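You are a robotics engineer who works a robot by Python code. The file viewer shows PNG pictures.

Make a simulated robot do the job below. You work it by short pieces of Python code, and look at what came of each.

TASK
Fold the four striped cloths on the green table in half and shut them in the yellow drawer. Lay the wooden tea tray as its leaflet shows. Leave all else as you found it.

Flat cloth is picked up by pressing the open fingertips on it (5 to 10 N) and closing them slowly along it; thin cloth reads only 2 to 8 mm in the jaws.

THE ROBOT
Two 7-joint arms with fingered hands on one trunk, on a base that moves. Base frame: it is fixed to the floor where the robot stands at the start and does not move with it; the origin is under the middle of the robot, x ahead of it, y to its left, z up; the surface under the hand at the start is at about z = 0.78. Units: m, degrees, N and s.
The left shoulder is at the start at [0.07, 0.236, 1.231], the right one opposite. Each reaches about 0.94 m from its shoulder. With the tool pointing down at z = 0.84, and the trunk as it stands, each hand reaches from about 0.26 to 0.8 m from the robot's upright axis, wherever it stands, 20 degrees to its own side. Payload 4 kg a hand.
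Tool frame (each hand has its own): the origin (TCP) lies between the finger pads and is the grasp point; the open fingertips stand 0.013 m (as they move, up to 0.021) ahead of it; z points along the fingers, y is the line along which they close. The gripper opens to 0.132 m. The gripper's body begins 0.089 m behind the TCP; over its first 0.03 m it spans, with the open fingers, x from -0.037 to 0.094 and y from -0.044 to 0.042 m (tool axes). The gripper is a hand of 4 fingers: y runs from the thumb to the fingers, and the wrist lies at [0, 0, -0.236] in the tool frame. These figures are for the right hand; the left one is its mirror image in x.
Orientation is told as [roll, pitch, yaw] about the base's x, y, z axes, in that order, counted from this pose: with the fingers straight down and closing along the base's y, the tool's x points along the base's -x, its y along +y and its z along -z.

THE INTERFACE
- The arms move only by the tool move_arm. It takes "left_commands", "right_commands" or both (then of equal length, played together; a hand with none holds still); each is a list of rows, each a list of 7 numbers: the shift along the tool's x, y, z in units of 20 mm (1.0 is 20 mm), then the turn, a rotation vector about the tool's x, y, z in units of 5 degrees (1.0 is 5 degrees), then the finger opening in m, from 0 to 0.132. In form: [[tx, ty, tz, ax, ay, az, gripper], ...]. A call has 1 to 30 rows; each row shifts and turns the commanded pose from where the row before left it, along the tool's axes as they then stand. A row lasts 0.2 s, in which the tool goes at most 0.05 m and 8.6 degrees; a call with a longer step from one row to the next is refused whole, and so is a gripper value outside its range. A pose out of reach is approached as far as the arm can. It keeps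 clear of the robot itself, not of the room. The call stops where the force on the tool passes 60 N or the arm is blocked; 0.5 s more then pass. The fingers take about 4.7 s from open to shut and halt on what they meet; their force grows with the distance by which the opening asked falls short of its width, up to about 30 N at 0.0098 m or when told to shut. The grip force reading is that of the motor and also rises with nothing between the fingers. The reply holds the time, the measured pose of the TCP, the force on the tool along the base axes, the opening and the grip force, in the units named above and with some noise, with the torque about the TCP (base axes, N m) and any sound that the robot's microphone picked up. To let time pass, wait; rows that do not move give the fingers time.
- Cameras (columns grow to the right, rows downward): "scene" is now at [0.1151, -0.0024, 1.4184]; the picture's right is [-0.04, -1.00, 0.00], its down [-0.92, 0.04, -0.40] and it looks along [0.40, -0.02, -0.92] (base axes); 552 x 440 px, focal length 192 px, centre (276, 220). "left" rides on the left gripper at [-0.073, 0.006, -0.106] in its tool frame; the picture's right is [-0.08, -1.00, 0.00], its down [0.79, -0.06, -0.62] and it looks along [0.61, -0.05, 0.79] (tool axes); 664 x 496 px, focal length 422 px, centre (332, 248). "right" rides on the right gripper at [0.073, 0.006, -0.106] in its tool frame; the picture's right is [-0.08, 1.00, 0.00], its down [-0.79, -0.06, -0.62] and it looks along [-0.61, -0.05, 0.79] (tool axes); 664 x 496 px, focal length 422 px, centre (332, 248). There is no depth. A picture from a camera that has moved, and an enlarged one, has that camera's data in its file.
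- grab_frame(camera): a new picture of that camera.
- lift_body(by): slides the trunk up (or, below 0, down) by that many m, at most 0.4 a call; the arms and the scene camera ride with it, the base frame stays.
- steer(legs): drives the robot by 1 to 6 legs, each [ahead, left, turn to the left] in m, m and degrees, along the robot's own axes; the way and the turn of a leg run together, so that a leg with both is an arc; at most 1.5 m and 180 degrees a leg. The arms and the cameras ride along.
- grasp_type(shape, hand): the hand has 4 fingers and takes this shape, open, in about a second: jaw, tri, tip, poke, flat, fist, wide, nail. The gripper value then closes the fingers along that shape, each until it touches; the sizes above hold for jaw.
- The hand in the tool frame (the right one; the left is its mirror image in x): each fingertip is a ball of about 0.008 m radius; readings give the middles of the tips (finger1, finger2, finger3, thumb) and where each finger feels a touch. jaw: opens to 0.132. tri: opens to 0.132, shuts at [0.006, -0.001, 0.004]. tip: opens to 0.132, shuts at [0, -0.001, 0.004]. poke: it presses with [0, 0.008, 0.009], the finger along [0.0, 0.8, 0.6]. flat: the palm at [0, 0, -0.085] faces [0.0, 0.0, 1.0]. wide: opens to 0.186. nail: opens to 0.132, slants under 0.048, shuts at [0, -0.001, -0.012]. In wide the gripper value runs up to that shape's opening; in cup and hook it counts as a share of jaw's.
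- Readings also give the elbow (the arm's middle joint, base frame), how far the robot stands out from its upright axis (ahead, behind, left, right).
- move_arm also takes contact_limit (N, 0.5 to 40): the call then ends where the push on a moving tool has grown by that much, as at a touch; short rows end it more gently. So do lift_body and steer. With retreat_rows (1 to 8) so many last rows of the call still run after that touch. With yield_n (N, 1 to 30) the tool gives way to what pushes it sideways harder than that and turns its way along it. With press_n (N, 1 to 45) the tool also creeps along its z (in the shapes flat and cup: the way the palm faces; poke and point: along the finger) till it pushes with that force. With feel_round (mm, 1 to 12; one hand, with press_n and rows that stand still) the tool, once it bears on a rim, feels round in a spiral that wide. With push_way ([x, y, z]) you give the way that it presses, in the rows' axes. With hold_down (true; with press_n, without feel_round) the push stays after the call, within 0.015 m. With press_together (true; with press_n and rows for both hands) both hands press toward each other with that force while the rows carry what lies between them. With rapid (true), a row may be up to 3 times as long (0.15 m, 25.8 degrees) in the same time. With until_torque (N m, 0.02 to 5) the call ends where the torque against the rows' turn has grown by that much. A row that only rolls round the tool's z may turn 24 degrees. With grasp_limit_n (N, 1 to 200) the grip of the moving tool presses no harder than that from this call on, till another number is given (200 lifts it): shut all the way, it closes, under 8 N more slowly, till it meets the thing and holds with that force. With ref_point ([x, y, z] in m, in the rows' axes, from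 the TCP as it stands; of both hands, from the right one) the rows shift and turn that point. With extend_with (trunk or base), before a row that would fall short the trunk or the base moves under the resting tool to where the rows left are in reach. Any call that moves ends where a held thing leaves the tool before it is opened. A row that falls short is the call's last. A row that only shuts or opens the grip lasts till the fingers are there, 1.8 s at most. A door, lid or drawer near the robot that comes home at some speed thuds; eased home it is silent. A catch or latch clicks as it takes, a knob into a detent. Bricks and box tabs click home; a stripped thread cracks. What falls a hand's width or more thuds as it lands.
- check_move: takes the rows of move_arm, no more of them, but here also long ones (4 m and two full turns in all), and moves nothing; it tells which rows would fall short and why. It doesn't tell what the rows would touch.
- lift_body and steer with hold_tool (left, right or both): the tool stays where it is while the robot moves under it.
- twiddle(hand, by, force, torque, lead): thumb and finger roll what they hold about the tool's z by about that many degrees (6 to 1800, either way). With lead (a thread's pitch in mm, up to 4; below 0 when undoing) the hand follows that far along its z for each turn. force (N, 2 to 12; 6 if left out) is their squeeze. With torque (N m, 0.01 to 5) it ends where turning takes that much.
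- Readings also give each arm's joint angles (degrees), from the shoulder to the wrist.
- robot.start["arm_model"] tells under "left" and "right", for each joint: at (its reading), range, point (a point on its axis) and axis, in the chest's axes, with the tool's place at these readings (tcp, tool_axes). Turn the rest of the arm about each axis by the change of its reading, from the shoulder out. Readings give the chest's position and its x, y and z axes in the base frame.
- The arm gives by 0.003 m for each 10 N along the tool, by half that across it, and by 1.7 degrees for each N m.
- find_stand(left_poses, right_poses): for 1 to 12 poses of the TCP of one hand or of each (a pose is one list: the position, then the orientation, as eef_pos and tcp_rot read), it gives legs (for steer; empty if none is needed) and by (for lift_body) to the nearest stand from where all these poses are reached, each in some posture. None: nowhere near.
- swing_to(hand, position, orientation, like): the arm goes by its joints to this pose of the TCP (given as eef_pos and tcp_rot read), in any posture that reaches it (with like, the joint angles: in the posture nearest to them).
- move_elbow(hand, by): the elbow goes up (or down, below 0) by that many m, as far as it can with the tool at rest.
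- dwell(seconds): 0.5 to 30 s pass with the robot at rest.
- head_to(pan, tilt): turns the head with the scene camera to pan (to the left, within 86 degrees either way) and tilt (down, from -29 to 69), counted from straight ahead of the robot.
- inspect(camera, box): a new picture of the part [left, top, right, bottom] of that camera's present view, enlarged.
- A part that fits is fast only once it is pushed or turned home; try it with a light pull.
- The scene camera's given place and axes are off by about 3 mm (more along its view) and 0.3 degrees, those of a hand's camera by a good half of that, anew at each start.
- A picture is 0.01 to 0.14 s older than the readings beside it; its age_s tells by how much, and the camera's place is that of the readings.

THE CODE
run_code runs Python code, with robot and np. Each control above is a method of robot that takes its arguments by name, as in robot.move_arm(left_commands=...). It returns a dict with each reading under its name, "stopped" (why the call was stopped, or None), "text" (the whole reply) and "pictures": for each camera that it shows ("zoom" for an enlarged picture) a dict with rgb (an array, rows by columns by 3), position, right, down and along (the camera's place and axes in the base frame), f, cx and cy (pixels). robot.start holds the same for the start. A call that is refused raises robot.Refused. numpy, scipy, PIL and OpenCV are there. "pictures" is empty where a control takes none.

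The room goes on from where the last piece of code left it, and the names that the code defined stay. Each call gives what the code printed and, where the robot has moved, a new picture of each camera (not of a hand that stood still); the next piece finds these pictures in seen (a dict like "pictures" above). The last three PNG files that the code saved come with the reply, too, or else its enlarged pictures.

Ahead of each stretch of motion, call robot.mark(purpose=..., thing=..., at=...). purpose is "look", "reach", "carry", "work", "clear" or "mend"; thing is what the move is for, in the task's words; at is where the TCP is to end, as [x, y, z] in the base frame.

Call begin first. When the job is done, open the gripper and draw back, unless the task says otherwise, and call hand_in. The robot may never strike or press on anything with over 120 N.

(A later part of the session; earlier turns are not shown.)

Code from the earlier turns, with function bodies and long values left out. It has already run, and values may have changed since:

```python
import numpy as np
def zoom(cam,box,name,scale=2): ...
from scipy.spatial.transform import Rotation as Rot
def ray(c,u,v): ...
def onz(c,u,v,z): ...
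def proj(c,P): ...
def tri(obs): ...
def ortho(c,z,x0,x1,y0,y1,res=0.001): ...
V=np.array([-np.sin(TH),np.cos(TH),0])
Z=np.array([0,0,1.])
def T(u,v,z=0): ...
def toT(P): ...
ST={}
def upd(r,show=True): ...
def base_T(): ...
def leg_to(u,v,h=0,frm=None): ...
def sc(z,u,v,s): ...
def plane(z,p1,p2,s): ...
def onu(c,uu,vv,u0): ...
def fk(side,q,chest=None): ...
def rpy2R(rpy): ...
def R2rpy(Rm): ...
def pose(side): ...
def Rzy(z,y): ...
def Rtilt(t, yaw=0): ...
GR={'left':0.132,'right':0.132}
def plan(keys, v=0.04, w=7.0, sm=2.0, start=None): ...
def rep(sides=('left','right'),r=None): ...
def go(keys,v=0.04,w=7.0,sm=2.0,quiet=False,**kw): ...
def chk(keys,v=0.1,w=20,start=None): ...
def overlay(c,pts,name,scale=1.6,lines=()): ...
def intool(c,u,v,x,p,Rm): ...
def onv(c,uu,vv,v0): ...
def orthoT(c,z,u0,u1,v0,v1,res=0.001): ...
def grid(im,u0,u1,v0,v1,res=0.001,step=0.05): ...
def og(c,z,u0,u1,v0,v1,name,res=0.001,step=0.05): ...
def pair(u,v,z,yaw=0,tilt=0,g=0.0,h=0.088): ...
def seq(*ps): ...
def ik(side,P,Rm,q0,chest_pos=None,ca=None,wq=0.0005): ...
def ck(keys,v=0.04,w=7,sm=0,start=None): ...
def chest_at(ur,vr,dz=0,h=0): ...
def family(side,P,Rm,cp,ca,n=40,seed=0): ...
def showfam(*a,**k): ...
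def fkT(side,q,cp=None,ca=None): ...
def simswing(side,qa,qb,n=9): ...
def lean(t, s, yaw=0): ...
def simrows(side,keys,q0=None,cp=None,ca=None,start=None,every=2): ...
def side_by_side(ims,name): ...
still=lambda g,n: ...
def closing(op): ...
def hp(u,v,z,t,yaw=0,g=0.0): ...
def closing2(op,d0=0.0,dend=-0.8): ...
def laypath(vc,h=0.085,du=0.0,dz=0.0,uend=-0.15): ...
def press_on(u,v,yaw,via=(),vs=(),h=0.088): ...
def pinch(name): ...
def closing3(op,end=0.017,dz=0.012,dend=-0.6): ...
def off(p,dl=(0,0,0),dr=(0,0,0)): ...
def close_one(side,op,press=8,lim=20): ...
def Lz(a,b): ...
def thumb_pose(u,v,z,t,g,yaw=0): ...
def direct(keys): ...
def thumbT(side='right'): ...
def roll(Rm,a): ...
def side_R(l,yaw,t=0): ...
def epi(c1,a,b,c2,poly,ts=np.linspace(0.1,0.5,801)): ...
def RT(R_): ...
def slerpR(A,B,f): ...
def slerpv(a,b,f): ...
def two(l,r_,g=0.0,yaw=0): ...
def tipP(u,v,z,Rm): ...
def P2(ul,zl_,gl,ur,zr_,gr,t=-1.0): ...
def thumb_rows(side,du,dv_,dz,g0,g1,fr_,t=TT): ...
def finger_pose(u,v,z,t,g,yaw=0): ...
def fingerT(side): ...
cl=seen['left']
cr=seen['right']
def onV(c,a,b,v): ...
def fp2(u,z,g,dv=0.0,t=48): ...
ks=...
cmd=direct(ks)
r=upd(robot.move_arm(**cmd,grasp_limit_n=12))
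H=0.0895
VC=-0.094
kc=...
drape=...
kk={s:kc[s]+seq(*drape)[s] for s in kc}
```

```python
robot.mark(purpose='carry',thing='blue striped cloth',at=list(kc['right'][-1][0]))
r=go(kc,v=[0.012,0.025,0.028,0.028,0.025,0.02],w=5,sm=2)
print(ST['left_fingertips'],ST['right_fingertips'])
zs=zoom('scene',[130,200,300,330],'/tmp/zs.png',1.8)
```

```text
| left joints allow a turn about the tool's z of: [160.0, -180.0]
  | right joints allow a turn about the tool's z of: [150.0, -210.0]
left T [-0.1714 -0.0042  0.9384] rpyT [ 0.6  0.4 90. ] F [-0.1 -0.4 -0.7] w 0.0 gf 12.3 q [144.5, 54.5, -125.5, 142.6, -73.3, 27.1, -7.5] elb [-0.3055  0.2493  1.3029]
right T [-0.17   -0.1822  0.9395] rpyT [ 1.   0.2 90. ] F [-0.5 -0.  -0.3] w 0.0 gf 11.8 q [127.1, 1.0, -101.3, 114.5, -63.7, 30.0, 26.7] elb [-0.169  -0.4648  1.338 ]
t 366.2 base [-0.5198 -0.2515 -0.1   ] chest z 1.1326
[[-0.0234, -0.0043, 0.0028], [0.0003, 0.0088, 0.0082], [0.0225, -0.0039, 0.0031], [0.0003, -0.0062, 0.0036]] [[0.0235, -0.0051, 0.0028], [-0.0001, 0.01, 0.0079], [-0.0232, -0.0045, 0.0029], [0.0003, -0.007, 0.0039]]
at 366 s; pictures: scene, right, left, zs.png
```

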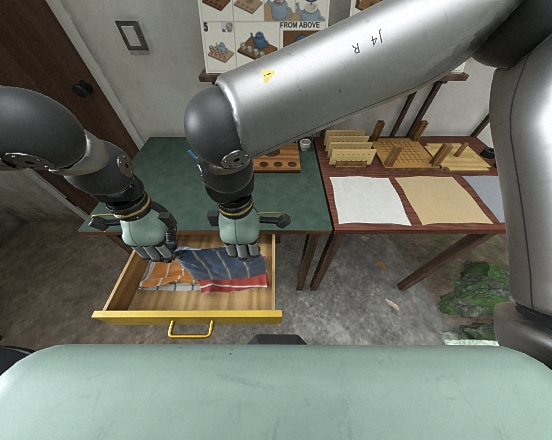

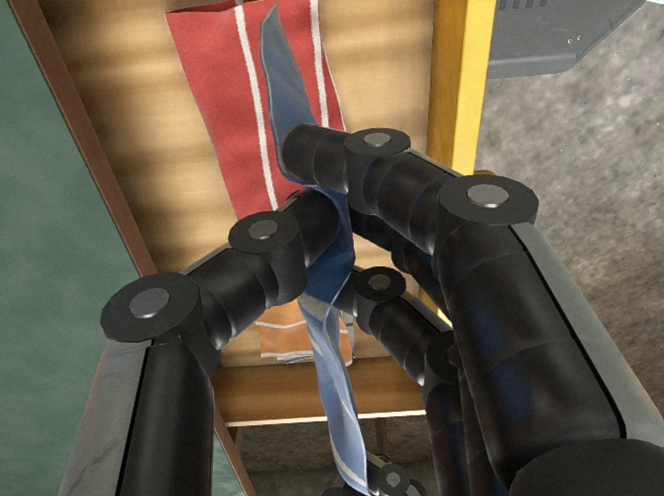

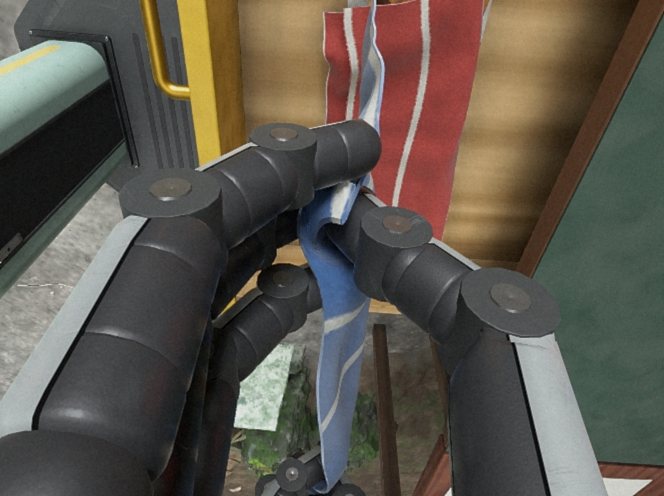

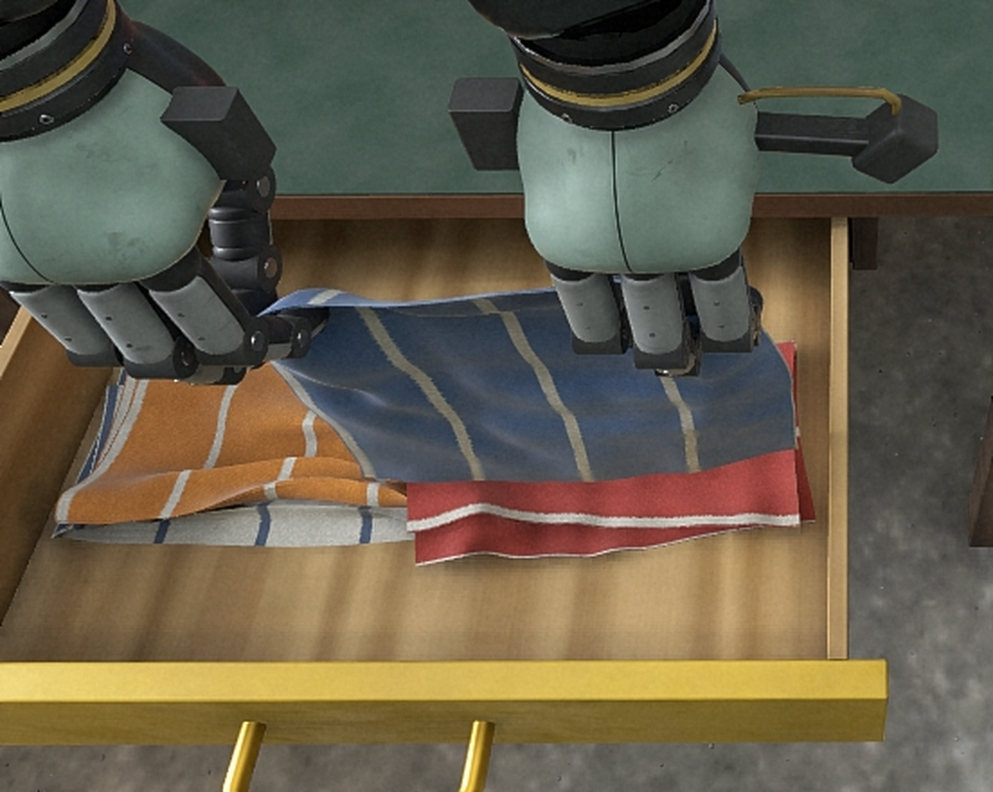

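```python
cl=seen['left'];cr=seen['right']
X,e=tri([(cr,274,6),sc(zs,795,447,1.8)]);print(toT(X),e)
X,e=tri([(cl,375,-8),sc(zs,368,478,1.8)]);print(toT(X),e)
for a,b in [(368,478),(480,480),(585,481),(692,472),(795,447)]: print(toT(onz(*sc(zs,a,b,1.8),0.71)))
zl=zoom('left',[250,120,430,300],'/tmp/zl.png',1.2)
zr=zoom('right',[240,110,420,290],'/tmp/zr.png',1.2)
```

```text
[-0.1379 -0.2162  0.7207] [0.0034587592344297357, 0.003458759234429663]
[-0.1478  0.0294  0.6986] [0.0009568462182778305, 0.0009568462182778368]
[-0.153   0.0247  0.71  ]
[-0.1542 -0.0396  0.71  ]
[-0.1548 -0.0996  0.71  ]
[-0.1496 -0.1603  0.71  ]
[-0.1346 -0.2189  0.71  ]
at 367 s; pictures: zl.png, zr.png
```

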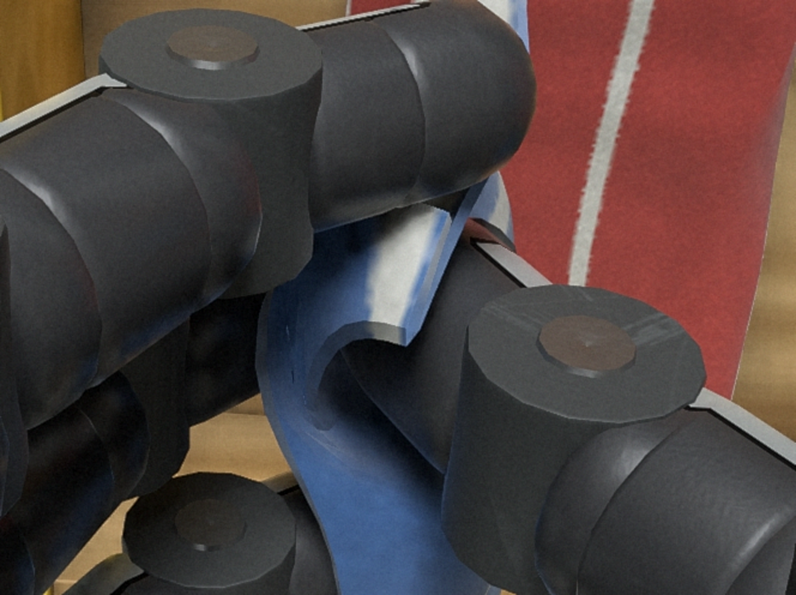

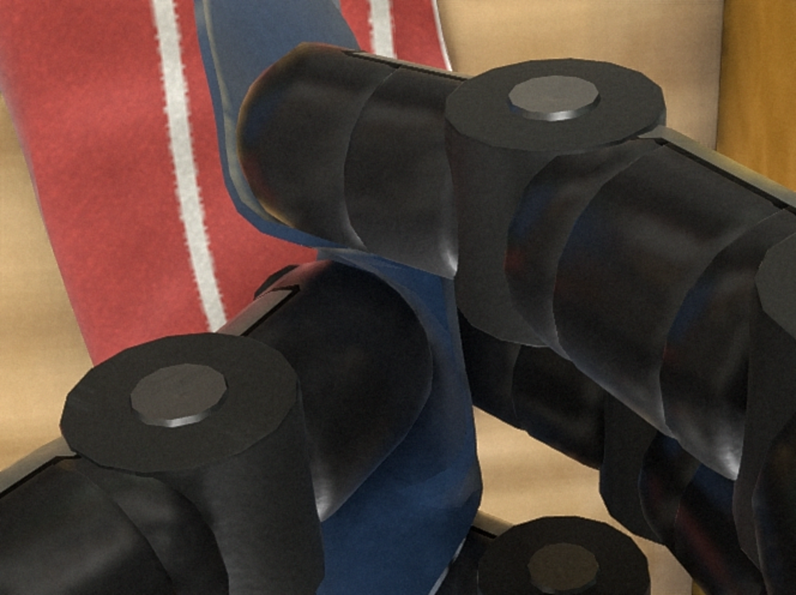

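```python
drape=[pair(-0.168,VC,0.908,0,-1,0.0,H),pair(-0.145,VC,0.885,0,3,0.0,H),pair(-0.10,VC,0.836,0,13,0.0,H),pair(-0.048,VC,0.781,0,24,0.0,H)]
kd=seq(*drape);ck(kd)
robot.mark(purpose='work',thing='blue striped cloth',at=list(kd['right'][-1][0]))
r=go(kd,v=[0.012,0.014,0.018,0.018],w=5,sm=2)
zs=zoom('scene',[150,220,290,320],'/tmp/zs.png',2)
```

```text
6 ['every row is in reach']
  | left joints allow a turn about the tool's z of: [150.0, -190.0]
  | right joints allow a turn about the tool's z of: [150.0, -100.0]
left T [-0.0487 -0.0031  0.7808] rpyT [-23.8  -0.1  90. ] F [ 0.2 -0.2 -0.8] w 0.0 gf 12.6 q [105.9, 55.7, -122.2, 133.1, -62.8, -29.2, -18.4] elb [-0.2354  0.2536  1.175 ]
right T [-0.0487 -0.1838  0.7813] rpyT [-23.8   0.3  89.7] F [-0.5  0.7 -0.3] w 0.0 gf 11.6 q [111.8, -10.1, -120.8, 107.5, -61.5, -10.7, 25.5] elb [-0.1315 -0.4019  1.242 ]
t 370.0 base [-0.5199 -0.2516 -0.1   ] chest z 1.1313
at 370 s; pictures: scene, right, left, zs.png
```

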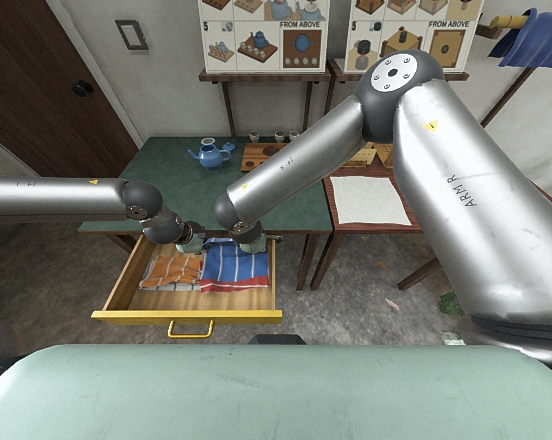

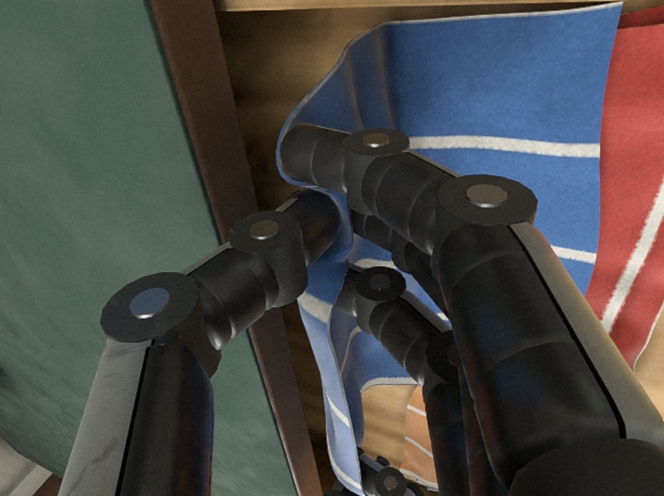

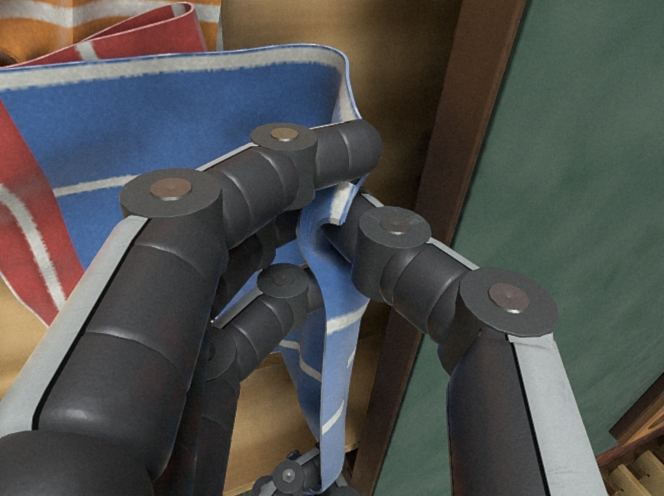

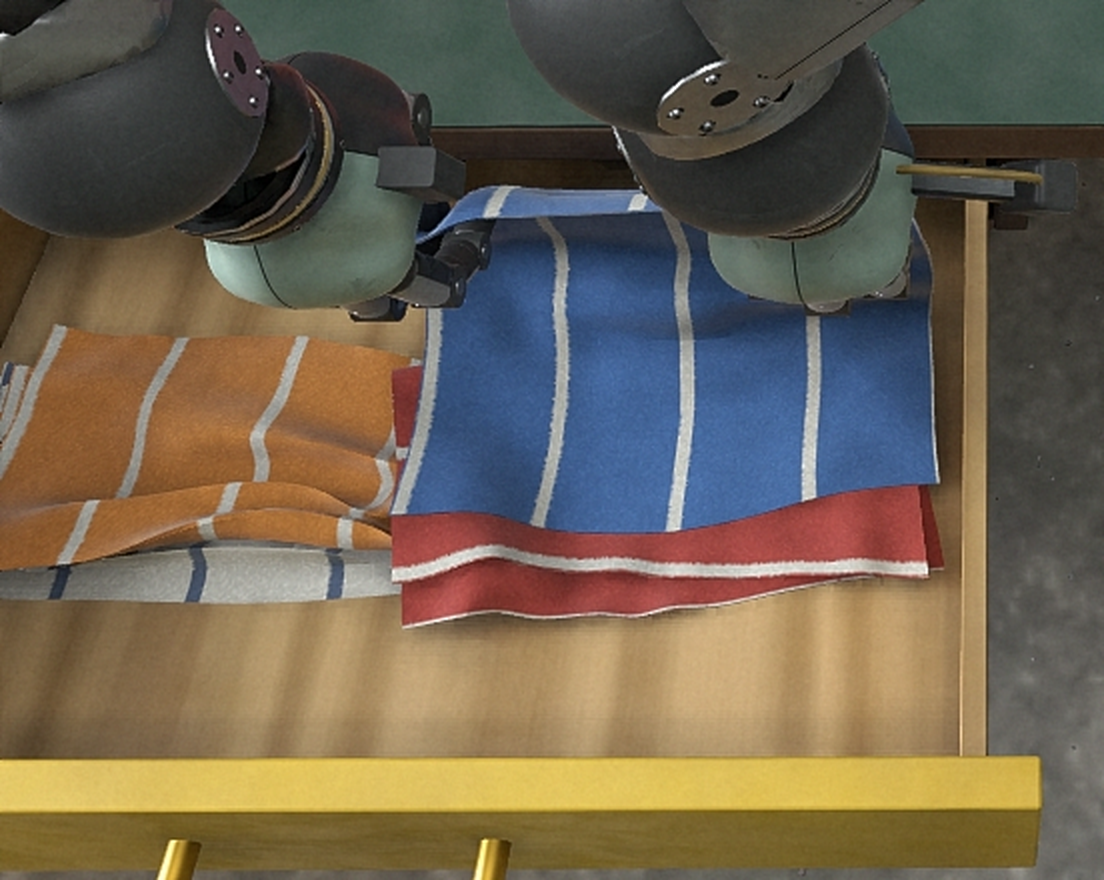

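```python
cl=seen['left'];cr=seen['right']
X,e=tri([(cr,622,2),sc(zs,940,484,2)]);print('right',toT(X),e)
X,e=tri([(cl,52,192),sc(zs,540,525,2)]);print('stripe2',toT(X),e)
X,e=tri([(cr,598,151),sc(zs,808,499,2)]);print('stripe4',toT(X),e)
print(toT(onz(*sc(zs,391,514,2),0.685)),toT(onz(*sc(zs,675,530,2),0.668)))
print('far',toT(onz(cr,385,22,0.662)),toT(onz(cl,335,47,0.662)))
```

```text
right [-0.1224 -0.2256  0.6636] [0.002472631582058798, 0.0024726315820587192]
stripe2 [-0.1418 -0.0461  0.6601] [0.0010046992181498952, 0.0010046992181498356]
stripe4 [-0.1303 -0.1665  0.6674] [0.002167558568931866, 0.0021675585689318435]
[-0.1452  0.0122  0.685 ] [-0.1461 -0.1099  0.668 ]
far [-0.0266 -0.2165  0.662 ] [0.0032 0.0181 0.662 ]
at 370 s; pictures: none, as the robot has not moved
```

```python
kb=seq(two((-0.056,-0.005,0.765,26),(-0.047,-0.184,0.758,27),yaw=2),
       two((-0.092,-0.007,0.733,22),(-0.074,-0.185,0.72,24),yaw=5),
       two((-0.130,-0.008,0.705,16),(-0.108,-0.186,0.689,18),yaw=6))
ck(kb)
robot.mark(purpose='work',thing='blue striped cloth',at=list(kb['right'][-1][0]))
r=go(kb,v=0.015,w=5,sm=2)
zs=zoom('scene',[150,220,290,320],'/tmp/zs.png',2)
```

```text
3 ['every row is in reach']
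  | left joints allow a turn about the tool's z of: [160.0, -180.0]
  | right joints allow a turn about the tool's z of: [160.0, -110.0]
left T [-0.1301 -0.0088  0.705 ] rpyT [-15.8   0.   95.9] F [ 0.6 -0.2 -0.9] w 0.0 gf 12.2 q [92.8, 53.2, -123.0, 135.1, -63.8, -35.8, -8.0] elb [-0.2197  0.2436  1.1251]
right T [-0.1074 -0.1861  0.688 ] rpyT [-18.3  -0.2  96.2] F [-0.7  0.7  0.2] w 0.0 gf 12.4 q [96.3, -9.1, -123.0, 107.1, -61.1, -21.1, 18.2] elb [-0.1115 -0.4088  1.1509]
t 372.6 base [-0.5199 -0.2516 -0.1   ] chest z 1.1308
at 373 s; pictures: scene, right, left, zs.png
```

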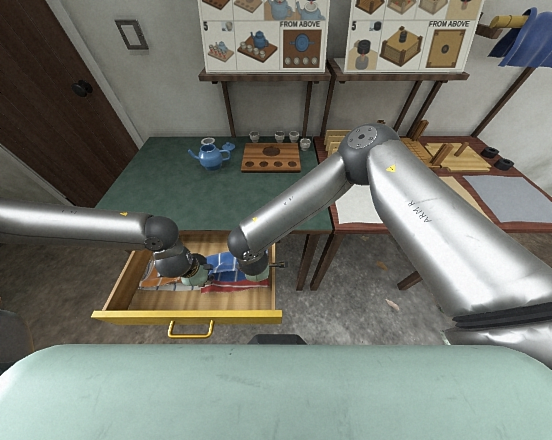

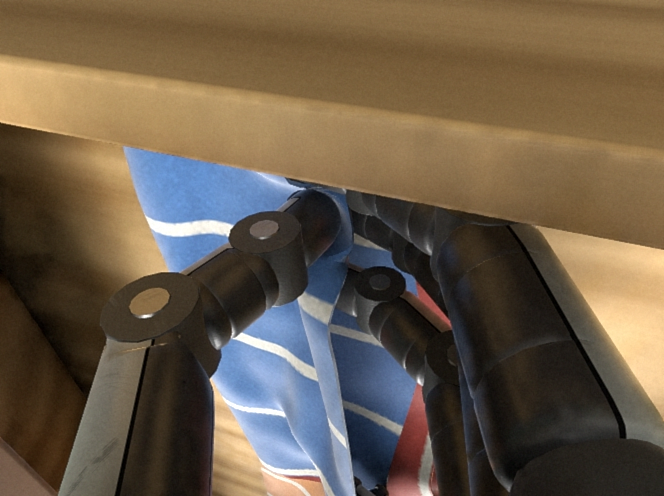

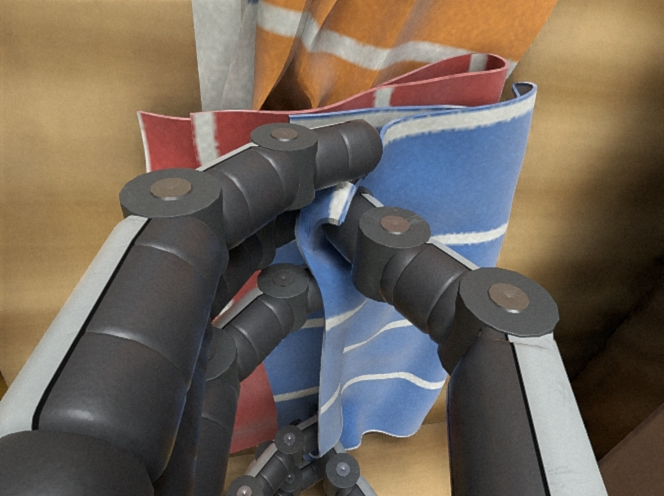

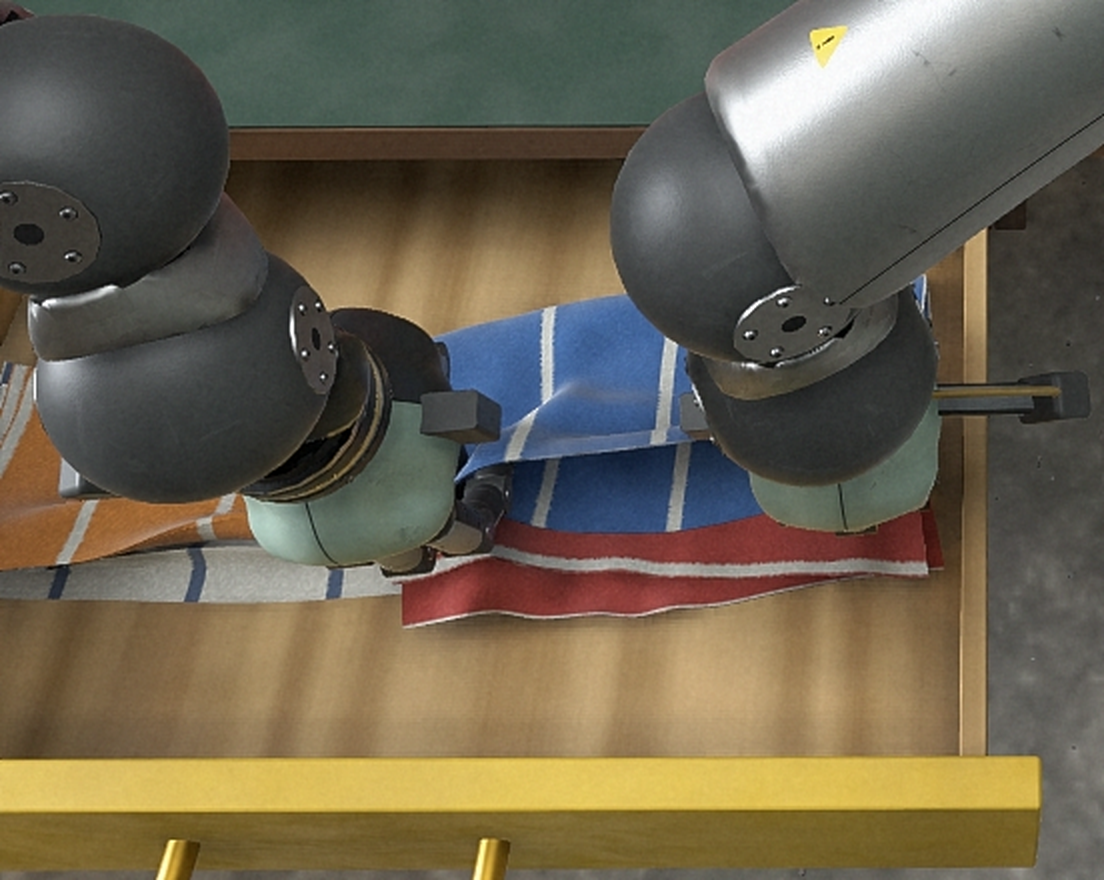

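```python
kr=seq(two((-0.142,-0.008,0.704,11),(-0.121,-0.186,0.688,14),0.024,6),
       two((-0.162,-0.008,0.705,2),(-0.143,-0.186,0.689,5),0.024,5),
       two((-0.166,-0.008,0.755,-1),(-0.150,-0.184,0.745,2),0.024,3),
       two((-0.15,0.0,0.84,0),(-0.15,-0.19,0.84,0),0.034,0))
ck(kr)
robot.mark(purpose='clear',thing='blue striped cloth',at=list(kr['right'][-1][0]))
r=go(kr,v=[0.0028,0.006,0.02,0.035],w=4,sm=1.5)
zs=zoom('scene',[130,220,290,320],'/tmp/zs.png',2)
```

```text
6 ['every row is in reach']
  | left joints allow a turn about the tool's z of: [160.0, -180.0]
  | right joints allow a turn about the tool's z of: [150.0, -200.0]
left T [-0.1506  0.0006  0.8402] rpyT [-0.3 -0.2 90.4] F [ 0.2  0.  -1. ] w 0.0338 gf 0.0 q [119.0, 56.3, -119.0, 138.8, -75.6, 6.6, -10.2] elb [-0.2535  0.2559  1.222 ]
right T [-0.1499 -0.1895  0.8405] rpyT [-0.1 -0.3 90.1] F [-0.6 -0.   0.1] w 0.0338 gf 0.0 q [109.5, 0.7, -103.6, 112.6, -70.0, 12.6, 21.7] elb [-0.1201 -0.4628  1.2399]
t 376.4 base [-0.5199 -0.2516 -0.1   ] chest z 1.1307
at 376 s; pictures: scene, right, left, zs.png
```

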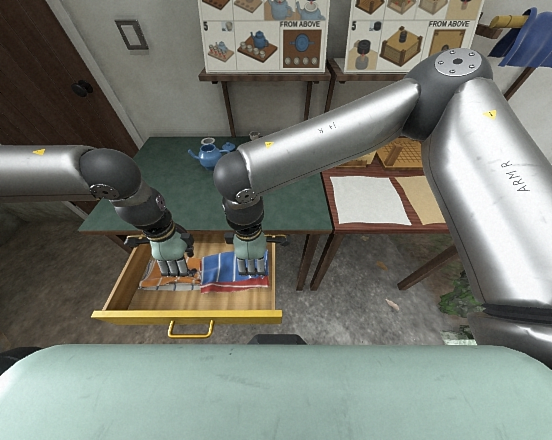

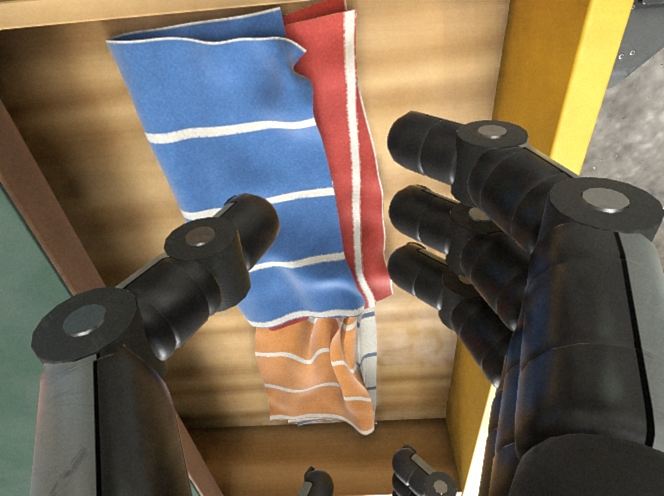

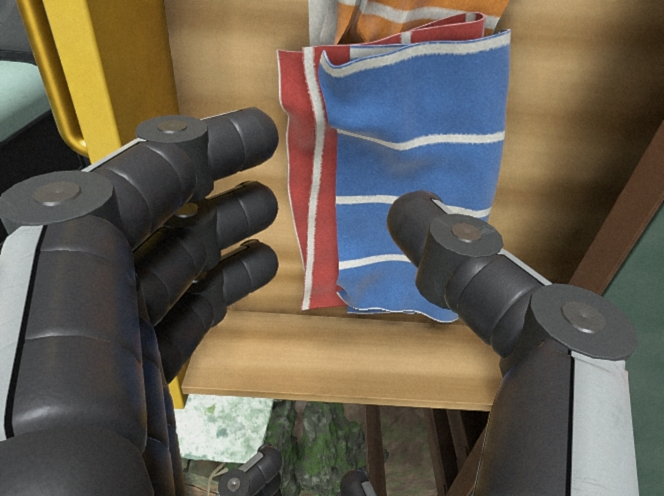

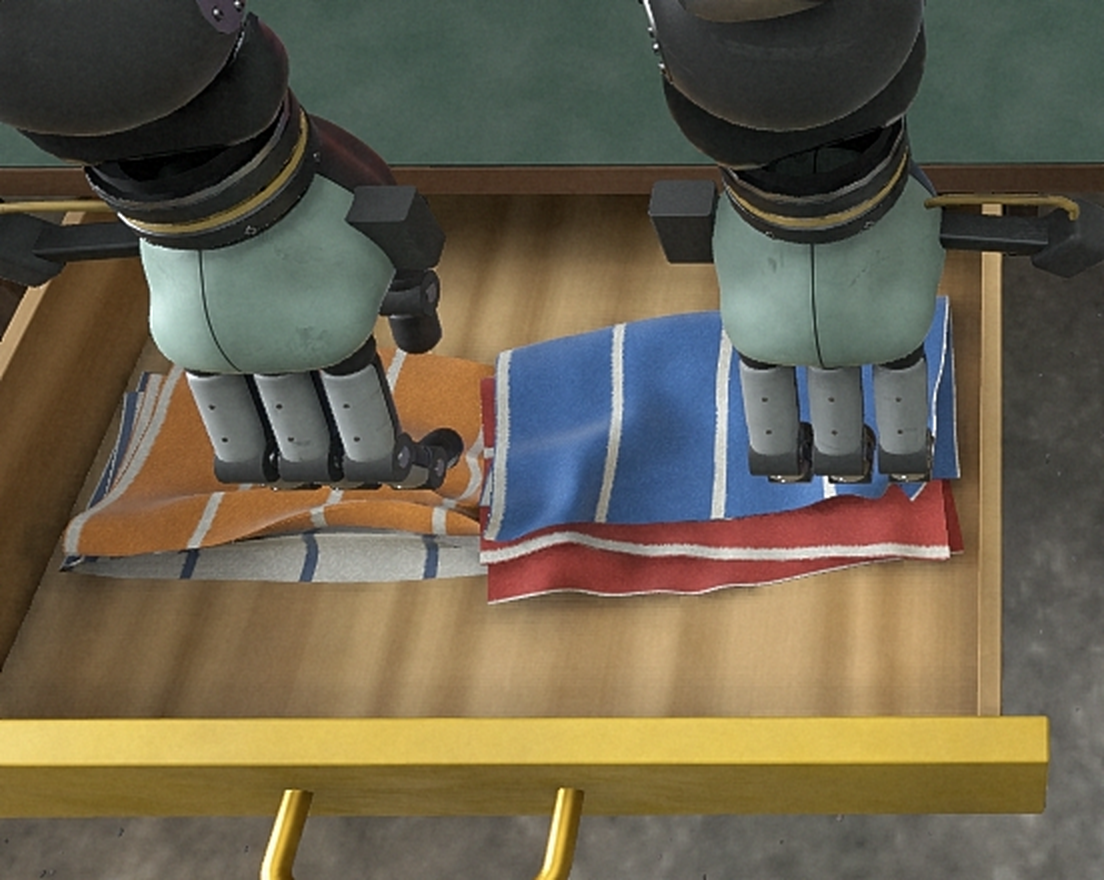

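```python
za=zoom('scene',[180,115,330,200],'/tmp/za.png',2)
zb=zoom('scene',[190,0,350,130],'/tmp/zb.png',2)
print(ST['stands out'],ST['trunk travel left (down, up)'])
for n in ['C0','L0','R0','S1']:
    c=globals()[n];print(n,toT(c['position']),c['rgb'].shape)
```

```text
[0.48, 0.29, 0.59, 0.3] [-0.611, 0.329]
C0 [-0.1106  0.0514  1.4184] (440, 552, 3)
L0 [0.5206 0.1336 1.125 ] (496, 664, 3)
R0 [ 0.2042 -0.2804  1.1158] (496, 664, 3)
S1 [-0.084   0.0292  1.475 ] (440, 552, 3)
at 376 s; pictures: za.png, zb.png
```

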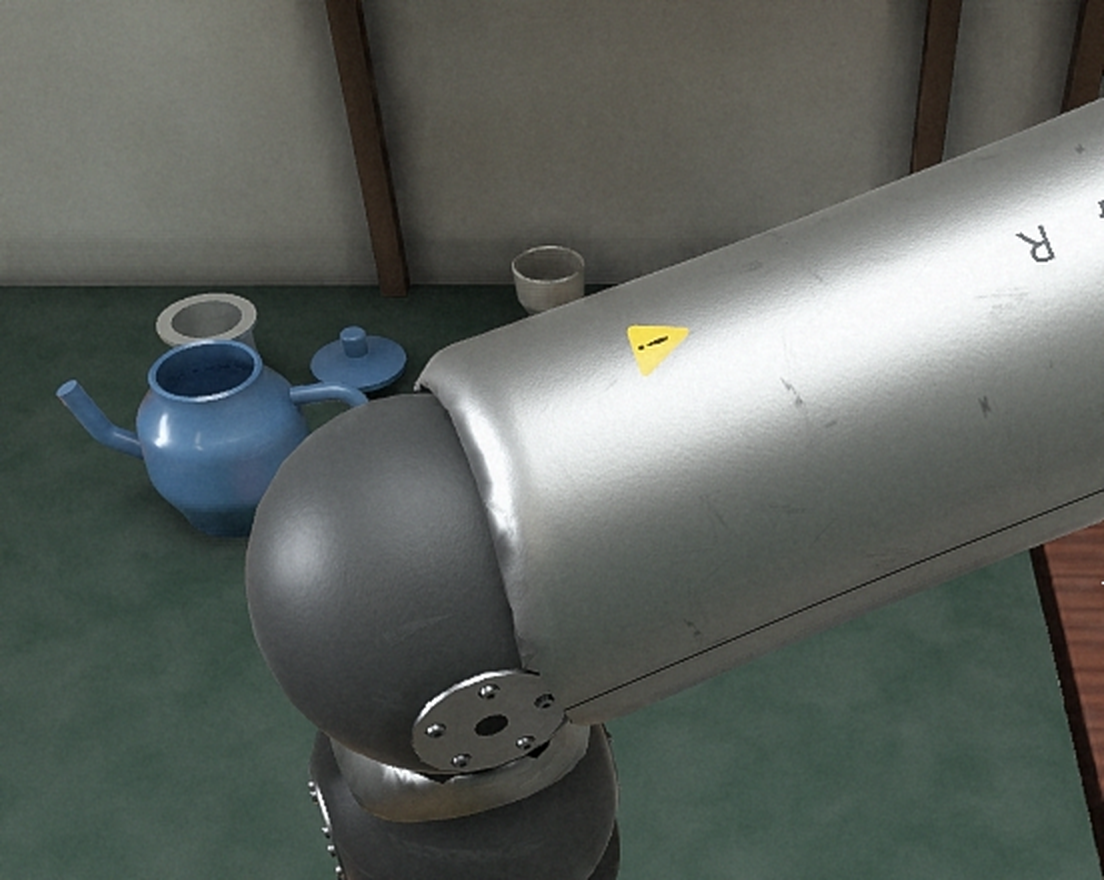

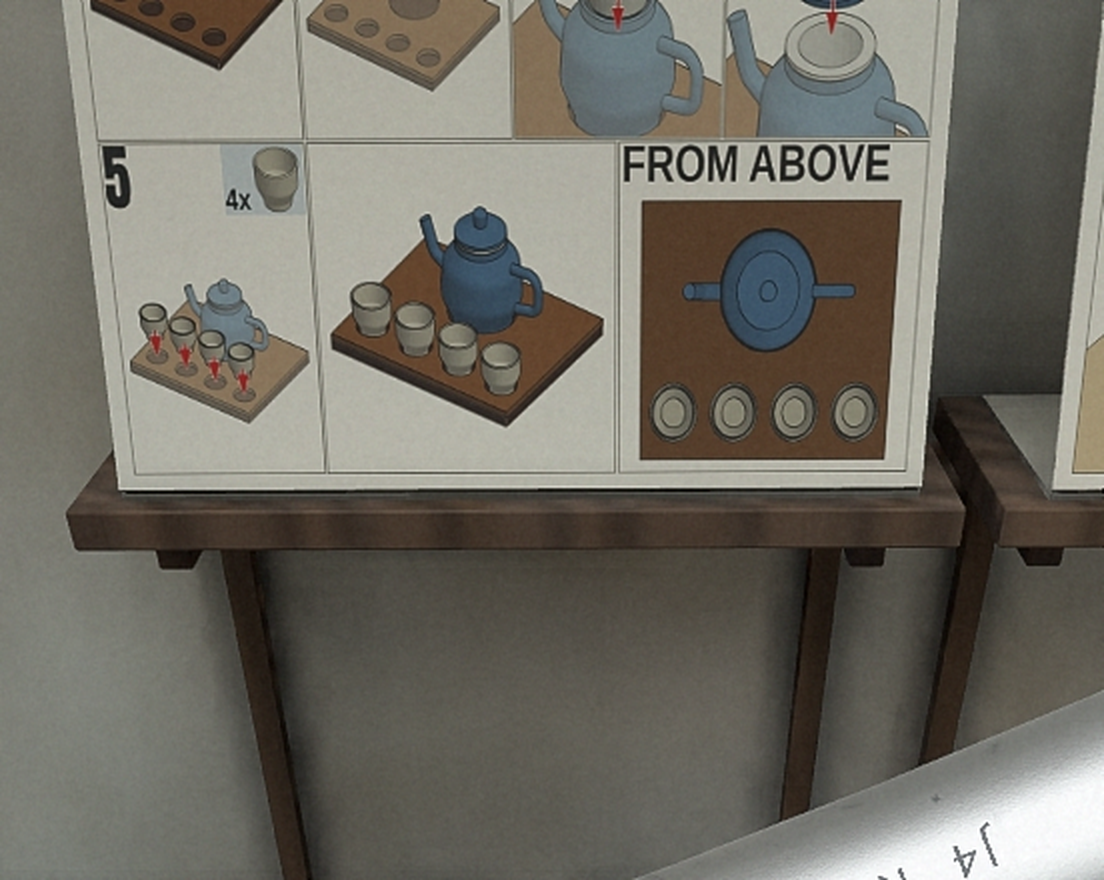

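```python
zb_keep=zb;za_keep=za
cp0=np.array(ST['chest position']);ca0=np.array(ST['chest axes']).T
DZ=0.12
kp=[hp(-0.20,0.10,0.90,15,0,0.0),hp(-0.28,0.14,0.81,42,0,0.0),hp(-0.305,0.125,0.72,58,0,0.0),hp(-0.29,0.115,0.682,62,0,0.0),hp(-0.001,0.115,0.68,62,0,0.0),hp(-0.06,0.115,0.70,58,0,0.0),hp(-0.08,0.115,0.82,40,0,0.0),hp(-0.05,0.12,0.93,25,0,0.0)]
st={'left':(pose('left')[0]+DZ*Z,pose('left')[1])}
q=simrows('left',kp,cp=cp0+DZ*Z,ca=ca0,start=st,every=2)
```

```text
[-0.1657  0.031   0.9418] [ 118.   65. -122.  143.  -76.   -3.  -15.] 0.0
   [-0.1959  0.0918  0.9049] [ -1.  83.  -6. 144. -84. -18. -38.] 0.01
   [-0.2347  0.1173  0.861 ] [-43.  33.  44. 144. -84. -34. -88.] 0.016
   [-0.2747  0.1374  0.8159] [ -42.  -11.   61.  139.  -75.  -28. -143.] 0.0
   [-0.2977  0.1294  0.7462] [ -51.  -16.   50.  121.  -52.   -5. -172.] 0.0
   [-0.2823  0.115   0.6819] [ -57.    2.   22.  105.  -19.   15. -172.] 0.0
   [-0.2051  0.115   0.6814] [ -48.    4.   21.  105.  -18.    6. -171.] 0.0
   [-0.1278  0.115   0.6809] [ -38.    6.   19.  102.  -17.   -2. -170.] 0.0
   [-0.0506  0.115   0.6803] [ -27.    8.   16.   97.  -17.   -7. -171.] 0.0
   [-0.0272  0.115   0.6889] [ -24.    8.   16.   97.  -17.  -13. -170.] 0.0
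   [-0.067   0.115   0.7421] [ -31.   11.   19.  114.  -24.  -30. -160.] 0.0
   [-0.0797  0.115   0.8183] [ -26.   23.   24.  128.  -54.  -50. -123.] 0.0
   [-0.0602  0.1183  0.8928] [ -3.  59.   6. 130. -84. -39. -64.] 0.0
   [-0.05  0.12  0.93] [ 23.  73. -19. 128. -84. -27. -51.] 0.0
at 376 s; pictures: none, as the robot has not moved
```

```python
def hq(u,v,z,t,yaw,g=0.0,s=0): return (T(u,v,z),Rot.from_rotvec(Z*np.radians(yaw)).as_matrix()@lean(t,s),g)
for DZ in (0.0,0.12):
    print('DZ',DZ)
    kp=[hq(-0.19,0.09,0.84+DZ*0.5,12,-10,s=-18),hq(-0.28,0.13,0.80,35,-25,s=-15),hq(-0.305,0.125,0.72,55,-28),hq(-0.29,0.115,0.682,62,-25),hq(-0.001,0.115,0.68,62,-15),hq(-0.06,0.115,0.70,58,-15),hq(-0.08,0.115,0.82,40,-10),hq(-0.05,0.12,0.93,25,0)]
    st={'left':(pose('left')[0]+DZ*Z,pose('left')[1])}
    q=simrows('left',kp,cp=cp0+DZ*Z,ca=ca0,start=st,every=3)
    if DZ==0: ck({'left':kp},v=0.06,w=10)
```

```text
DZ 0.0
   [-0.1621  0.0266  0.8401] [ 121.   70. -120.  141.  -75.    5.  -23.] 0.0
   [-0.2045  0.0964  0.8336] [ 122.  110. -115.  141.  -80.    8.  -66.] 0.0
   [-0.2803  0.1299  0.799 ] [ 115.  146. -111.  139.  -76.   10. -112.] 0.0
   [-0.3007  0.1259  0.7338] [  90.  147. -137.  132.  -24.   15. -146.] 0.0
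   [-0.2424  0.115   0.6817] [ 109.  147. -147.  122.  -26.   15. -151.] 0.014
   [-0.1268  0.115   0.6809] [ 132.  147. -147.  118.  -42.    1. -143.] 0.027
   [-0.0112  0.115   0.6801] [ 157.  147. -147.  107.  -59.   -7. -140.] 0.065
   [-0.0671  0.115   0.7425] [ 147.  147. -147.  127.  -54.  -24. -125.] 0.013
   [-0.0703  0.1166  0.8557] [ 152.  103. -147.  139.  -70.  -23.  -61.] 0.0
   [-0.05  0.12  0.93] [ 153.   77. -142.  132.  -74.   -3.  -39.] 0.0
18 ['left hand would fall short: row 8, 9, 10, 11, 12, 13, 14, 15 (row 8: joint 2, 3 at its end (1 is at the shoulder); short by 0.023 m and 4.0 degrees; another posture of the arm reaches the last pose; with extend_with the robot looks for a place from which the rows are in reach)']
DZ 0.12
   [-0.1621  0.0268  0.9426] [ 118.   70. -122.  140.  -73.    1.  -24.] 0.0
   [-0.2044  0.0964  0.884 ] [ 113.  109. -125.  136.  -66.   -2.  -74.] 0.0
   [-0.2789  0.1295  0.8012] [ 106.  136. -137.  126.  -47.    3. -126.] 0.0
   [-0.3002  0.126   0.7355] [ 111.  147. -147.  114.  -39.   14. -157.] 0.017
   [-0.2448  0.115   0.6817] [ 129.  147. -147.   99.  -54.   17. -164.] 0.062
   [-0.1287  0.115   0.6809] [ 147.  147. -147.   92.  -63.    7. -159.] 0.083
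   [-0.0126  0.115   0.6801] [ 170.  147. -147.   71.  -74.    2. -167.] 0.116
   [-0.0669  0.115   0.7417] [ 150.  147. -147.  108.  -61.  -11. -138.] 0.071
   [-0.0703  0.1166  0.8554] [ 162.  147. -147.  127.  -82.  -36. -103.] 0.021
   [-0.05  0.12  0.93] [ 132.   78. -144.  130.  -58.  -20.  -46.] 0.0
at 376 s; pictures: scene
```

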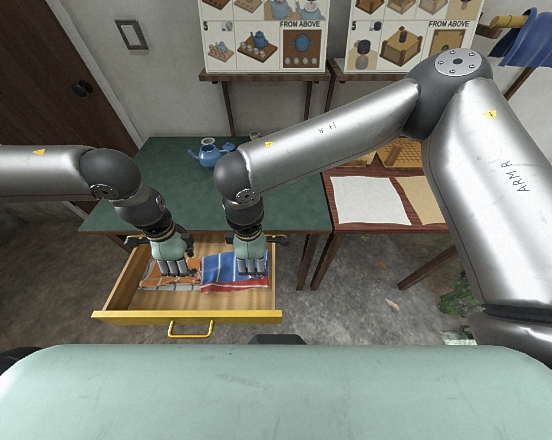

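```python
robot.mark(purpose='reach',thing='yellow drawer',at=list(T(-0.304,0,0.686)))
r=upd(robot.steer(legs=[leg_to(-0.68,-0.12,0)]));rep(r=r)
zb2=zoom('scene',[220,0,380,130],'/tmp/zb.png',2)
zc=zoom('scene',[150,200,350,330],'/tmp/zc.png',2)
```

```text
left T [-0.3128  0.1334  0.8403] rpyT [-0.4 -0.2 90.5] F [ 0.  -0.2 -0.7] w 0.0338 gf 0.1 q [118.9, 56.3, -119.0, 138.8, -75.6, 6.5, -10.2] elb [-0.4159  0.3874  1.2219]
right T [-0.3122 -0.0567  0.8413] rpyT [ 0.2  0.1 90.3] F [-0.6  0.2 -0.1] w 0.0338 gf 0.1 q [109.5, 0.4, -103.6, 112.2, -70.2, 13.1, 21.5] elb [-0.2809 -0.3295  1.2399]
t 378.4 base [-0.68   -0.1241  0.1   ] chest z 1.131
at 378 s; pictures: scene, right, left, zb.png, zc.png
```

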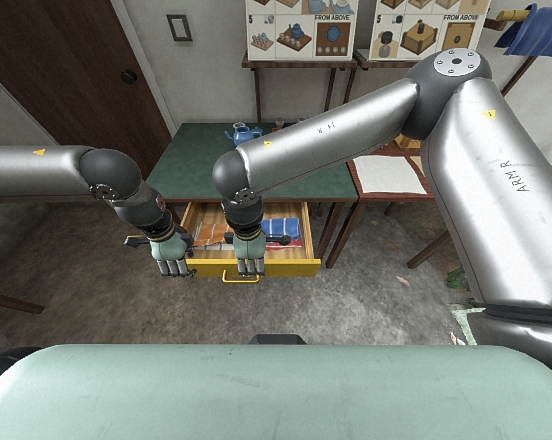

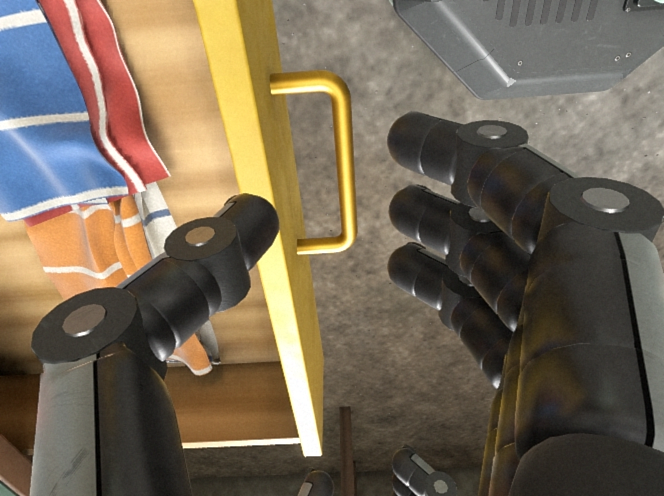

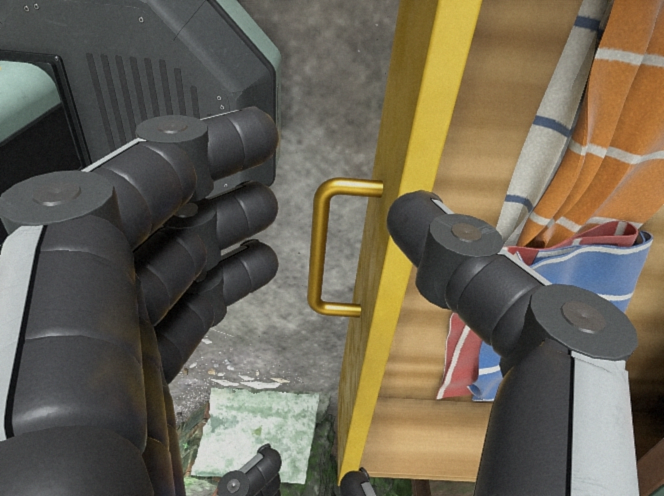

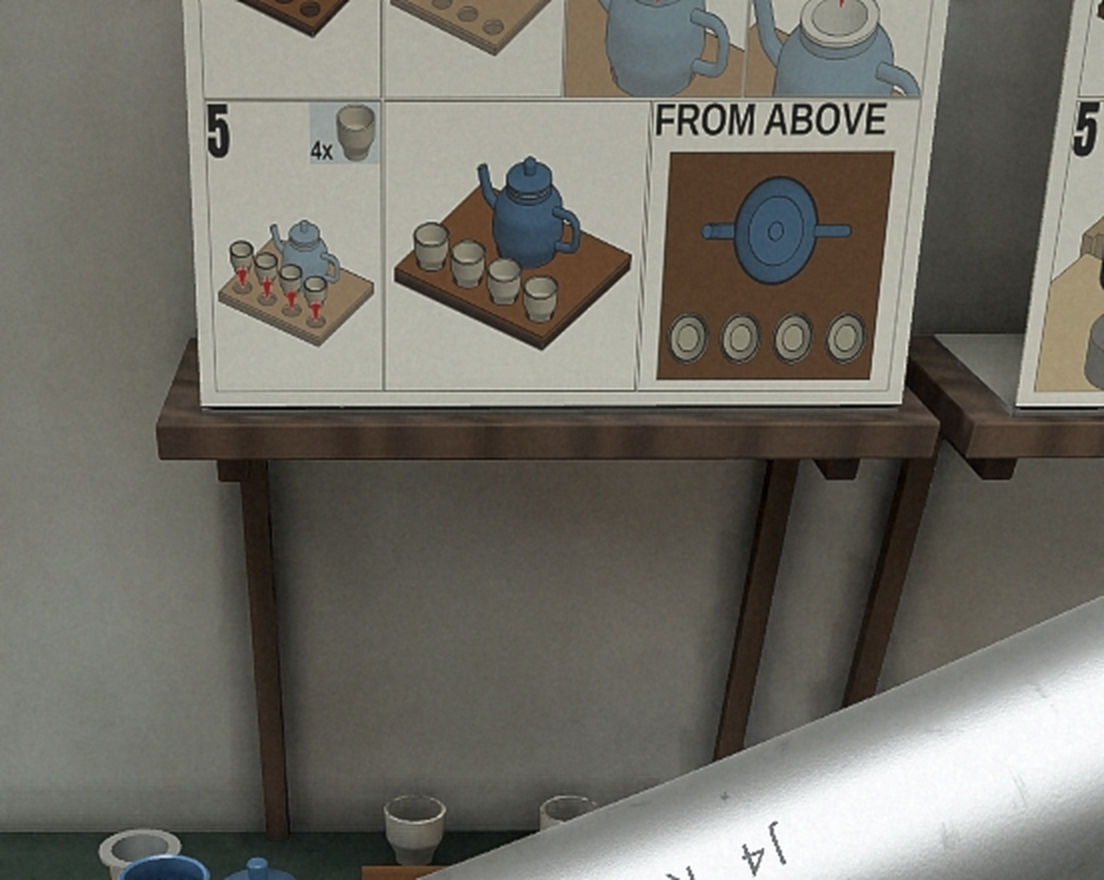

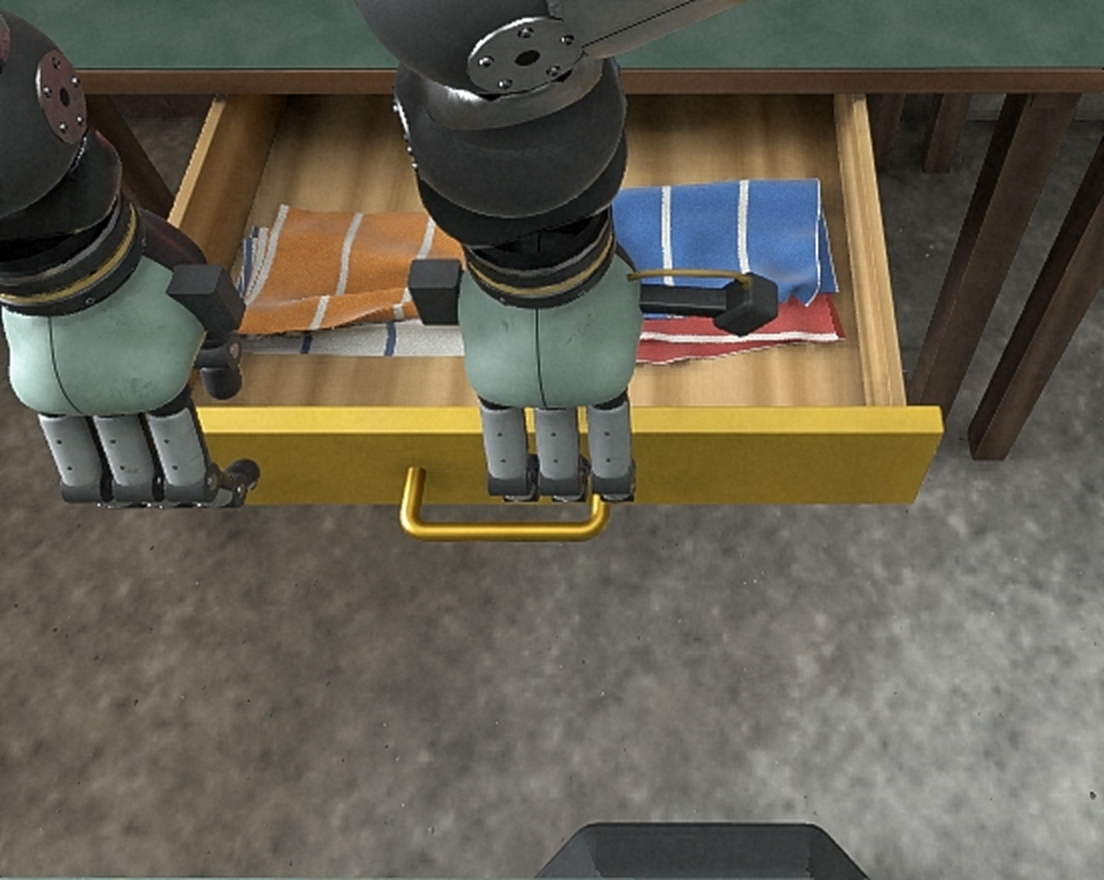

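```python
cl=seen['left'];cr=seen['right']
for n,a,b in [('bar left',(323,190),(348,243)),('bar right',(315,306),(338,86)),('foot left',(382,189),(297,247)),('foot right',(360,311),(272,84))]:
    X,e=tri([(cl,*a),(cr,*b)]);print(n,toT(X),np.round(e,4))
for n,a,b in [('shelf FL top',(67,515),(157,427)),('shelf FL bot',(77,549),(160,459)),('shelf FR top',(964,513),(938,426)),('shelf FR bot',(961,546),(933,457)),('bracket L',(160,568),(219,480)),('bracket R',(884,565),(855,478))]:
    X,e=tri([sc(zb_keep,*a,2),sc(zb2,*b,2)]);print(n,toT(X),np.round(e,4))
kp=[hp(-0.335,-0.03,0.78,25,0,0.034),hp(-0.34,-0.005,0.715,50,0,0.034),hp(-0.304,0,0.685,55,0,0.034),hp(-0.021,0,0.6855,55,0,0.0)]
ck({'right':kp},v=0.05,w=9);simrows('right',kp,every=3)
```

```text
bar left [-0.314   0.0617  0.6966] [0.0016 0.0016]
bar right [-0.3131 -0.0526  0.6946] [0.0023 0.0023]
foot left [-0.2745  0.0647  0.6943] [0.0023 0.0023]
foot right [-0.2744 -0.0562  0.6936] [0.0026 0.0026]
shelf FL top [0.4224 0.0205 1.1144] [0.0003 0.0003]
shelf FL bot [0.4273 0.0216 1.098 ] [0.0001 0.0001]
shelf FR top [ 0.4238 -0.4455  1.1156] [0.0004 0.0004]
shelf FR bot [ 0.4235 -0.4472  1.101 ] [0.0001 0.0001]
bracket L [ 0.4672 -0.009   1.0776] [0.0002 0.0002]
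bracket R [ 0.4727 -0.4174  1.0781] [0.0004 0.0004]
13 ["right hand would fall short: row 4, 5, 6 (row 4: the arm would meet the robot's body; short by 0.022 m and 8.0 degrees; another posture of the arm reaches the last pose; with extend_with the robot looks for a place from which the rows are in reach)"]
   [-0.3183 -0.0495  0.8249] [ 109.   -3. -105.  115.  -70.    5.   27.] 0.0
   [-0.3354 -0.0282  0.7753] [ 108.  -23. -113.  118.  -76.  -16.   50.] 0.0
   [-0.3394 -0.008   0.7227] [  91.  -23. -121.  114.  -84.  -41.   51.] 0.022
   [-0.2524  0.      0.6851] [  80.  -23. -128.   94.  -84.  -57.   41.] 0.015
   [-0.1367 -0.      0.6853] [  80.  -22. -128.   78.  -73.  -55.   22.] 0.0
   [-0.021   0.      0.6855] [  84.  -22. -136.   62.  -49.  -41.    2.] 0.0
at 378 s; pictures: scene
```

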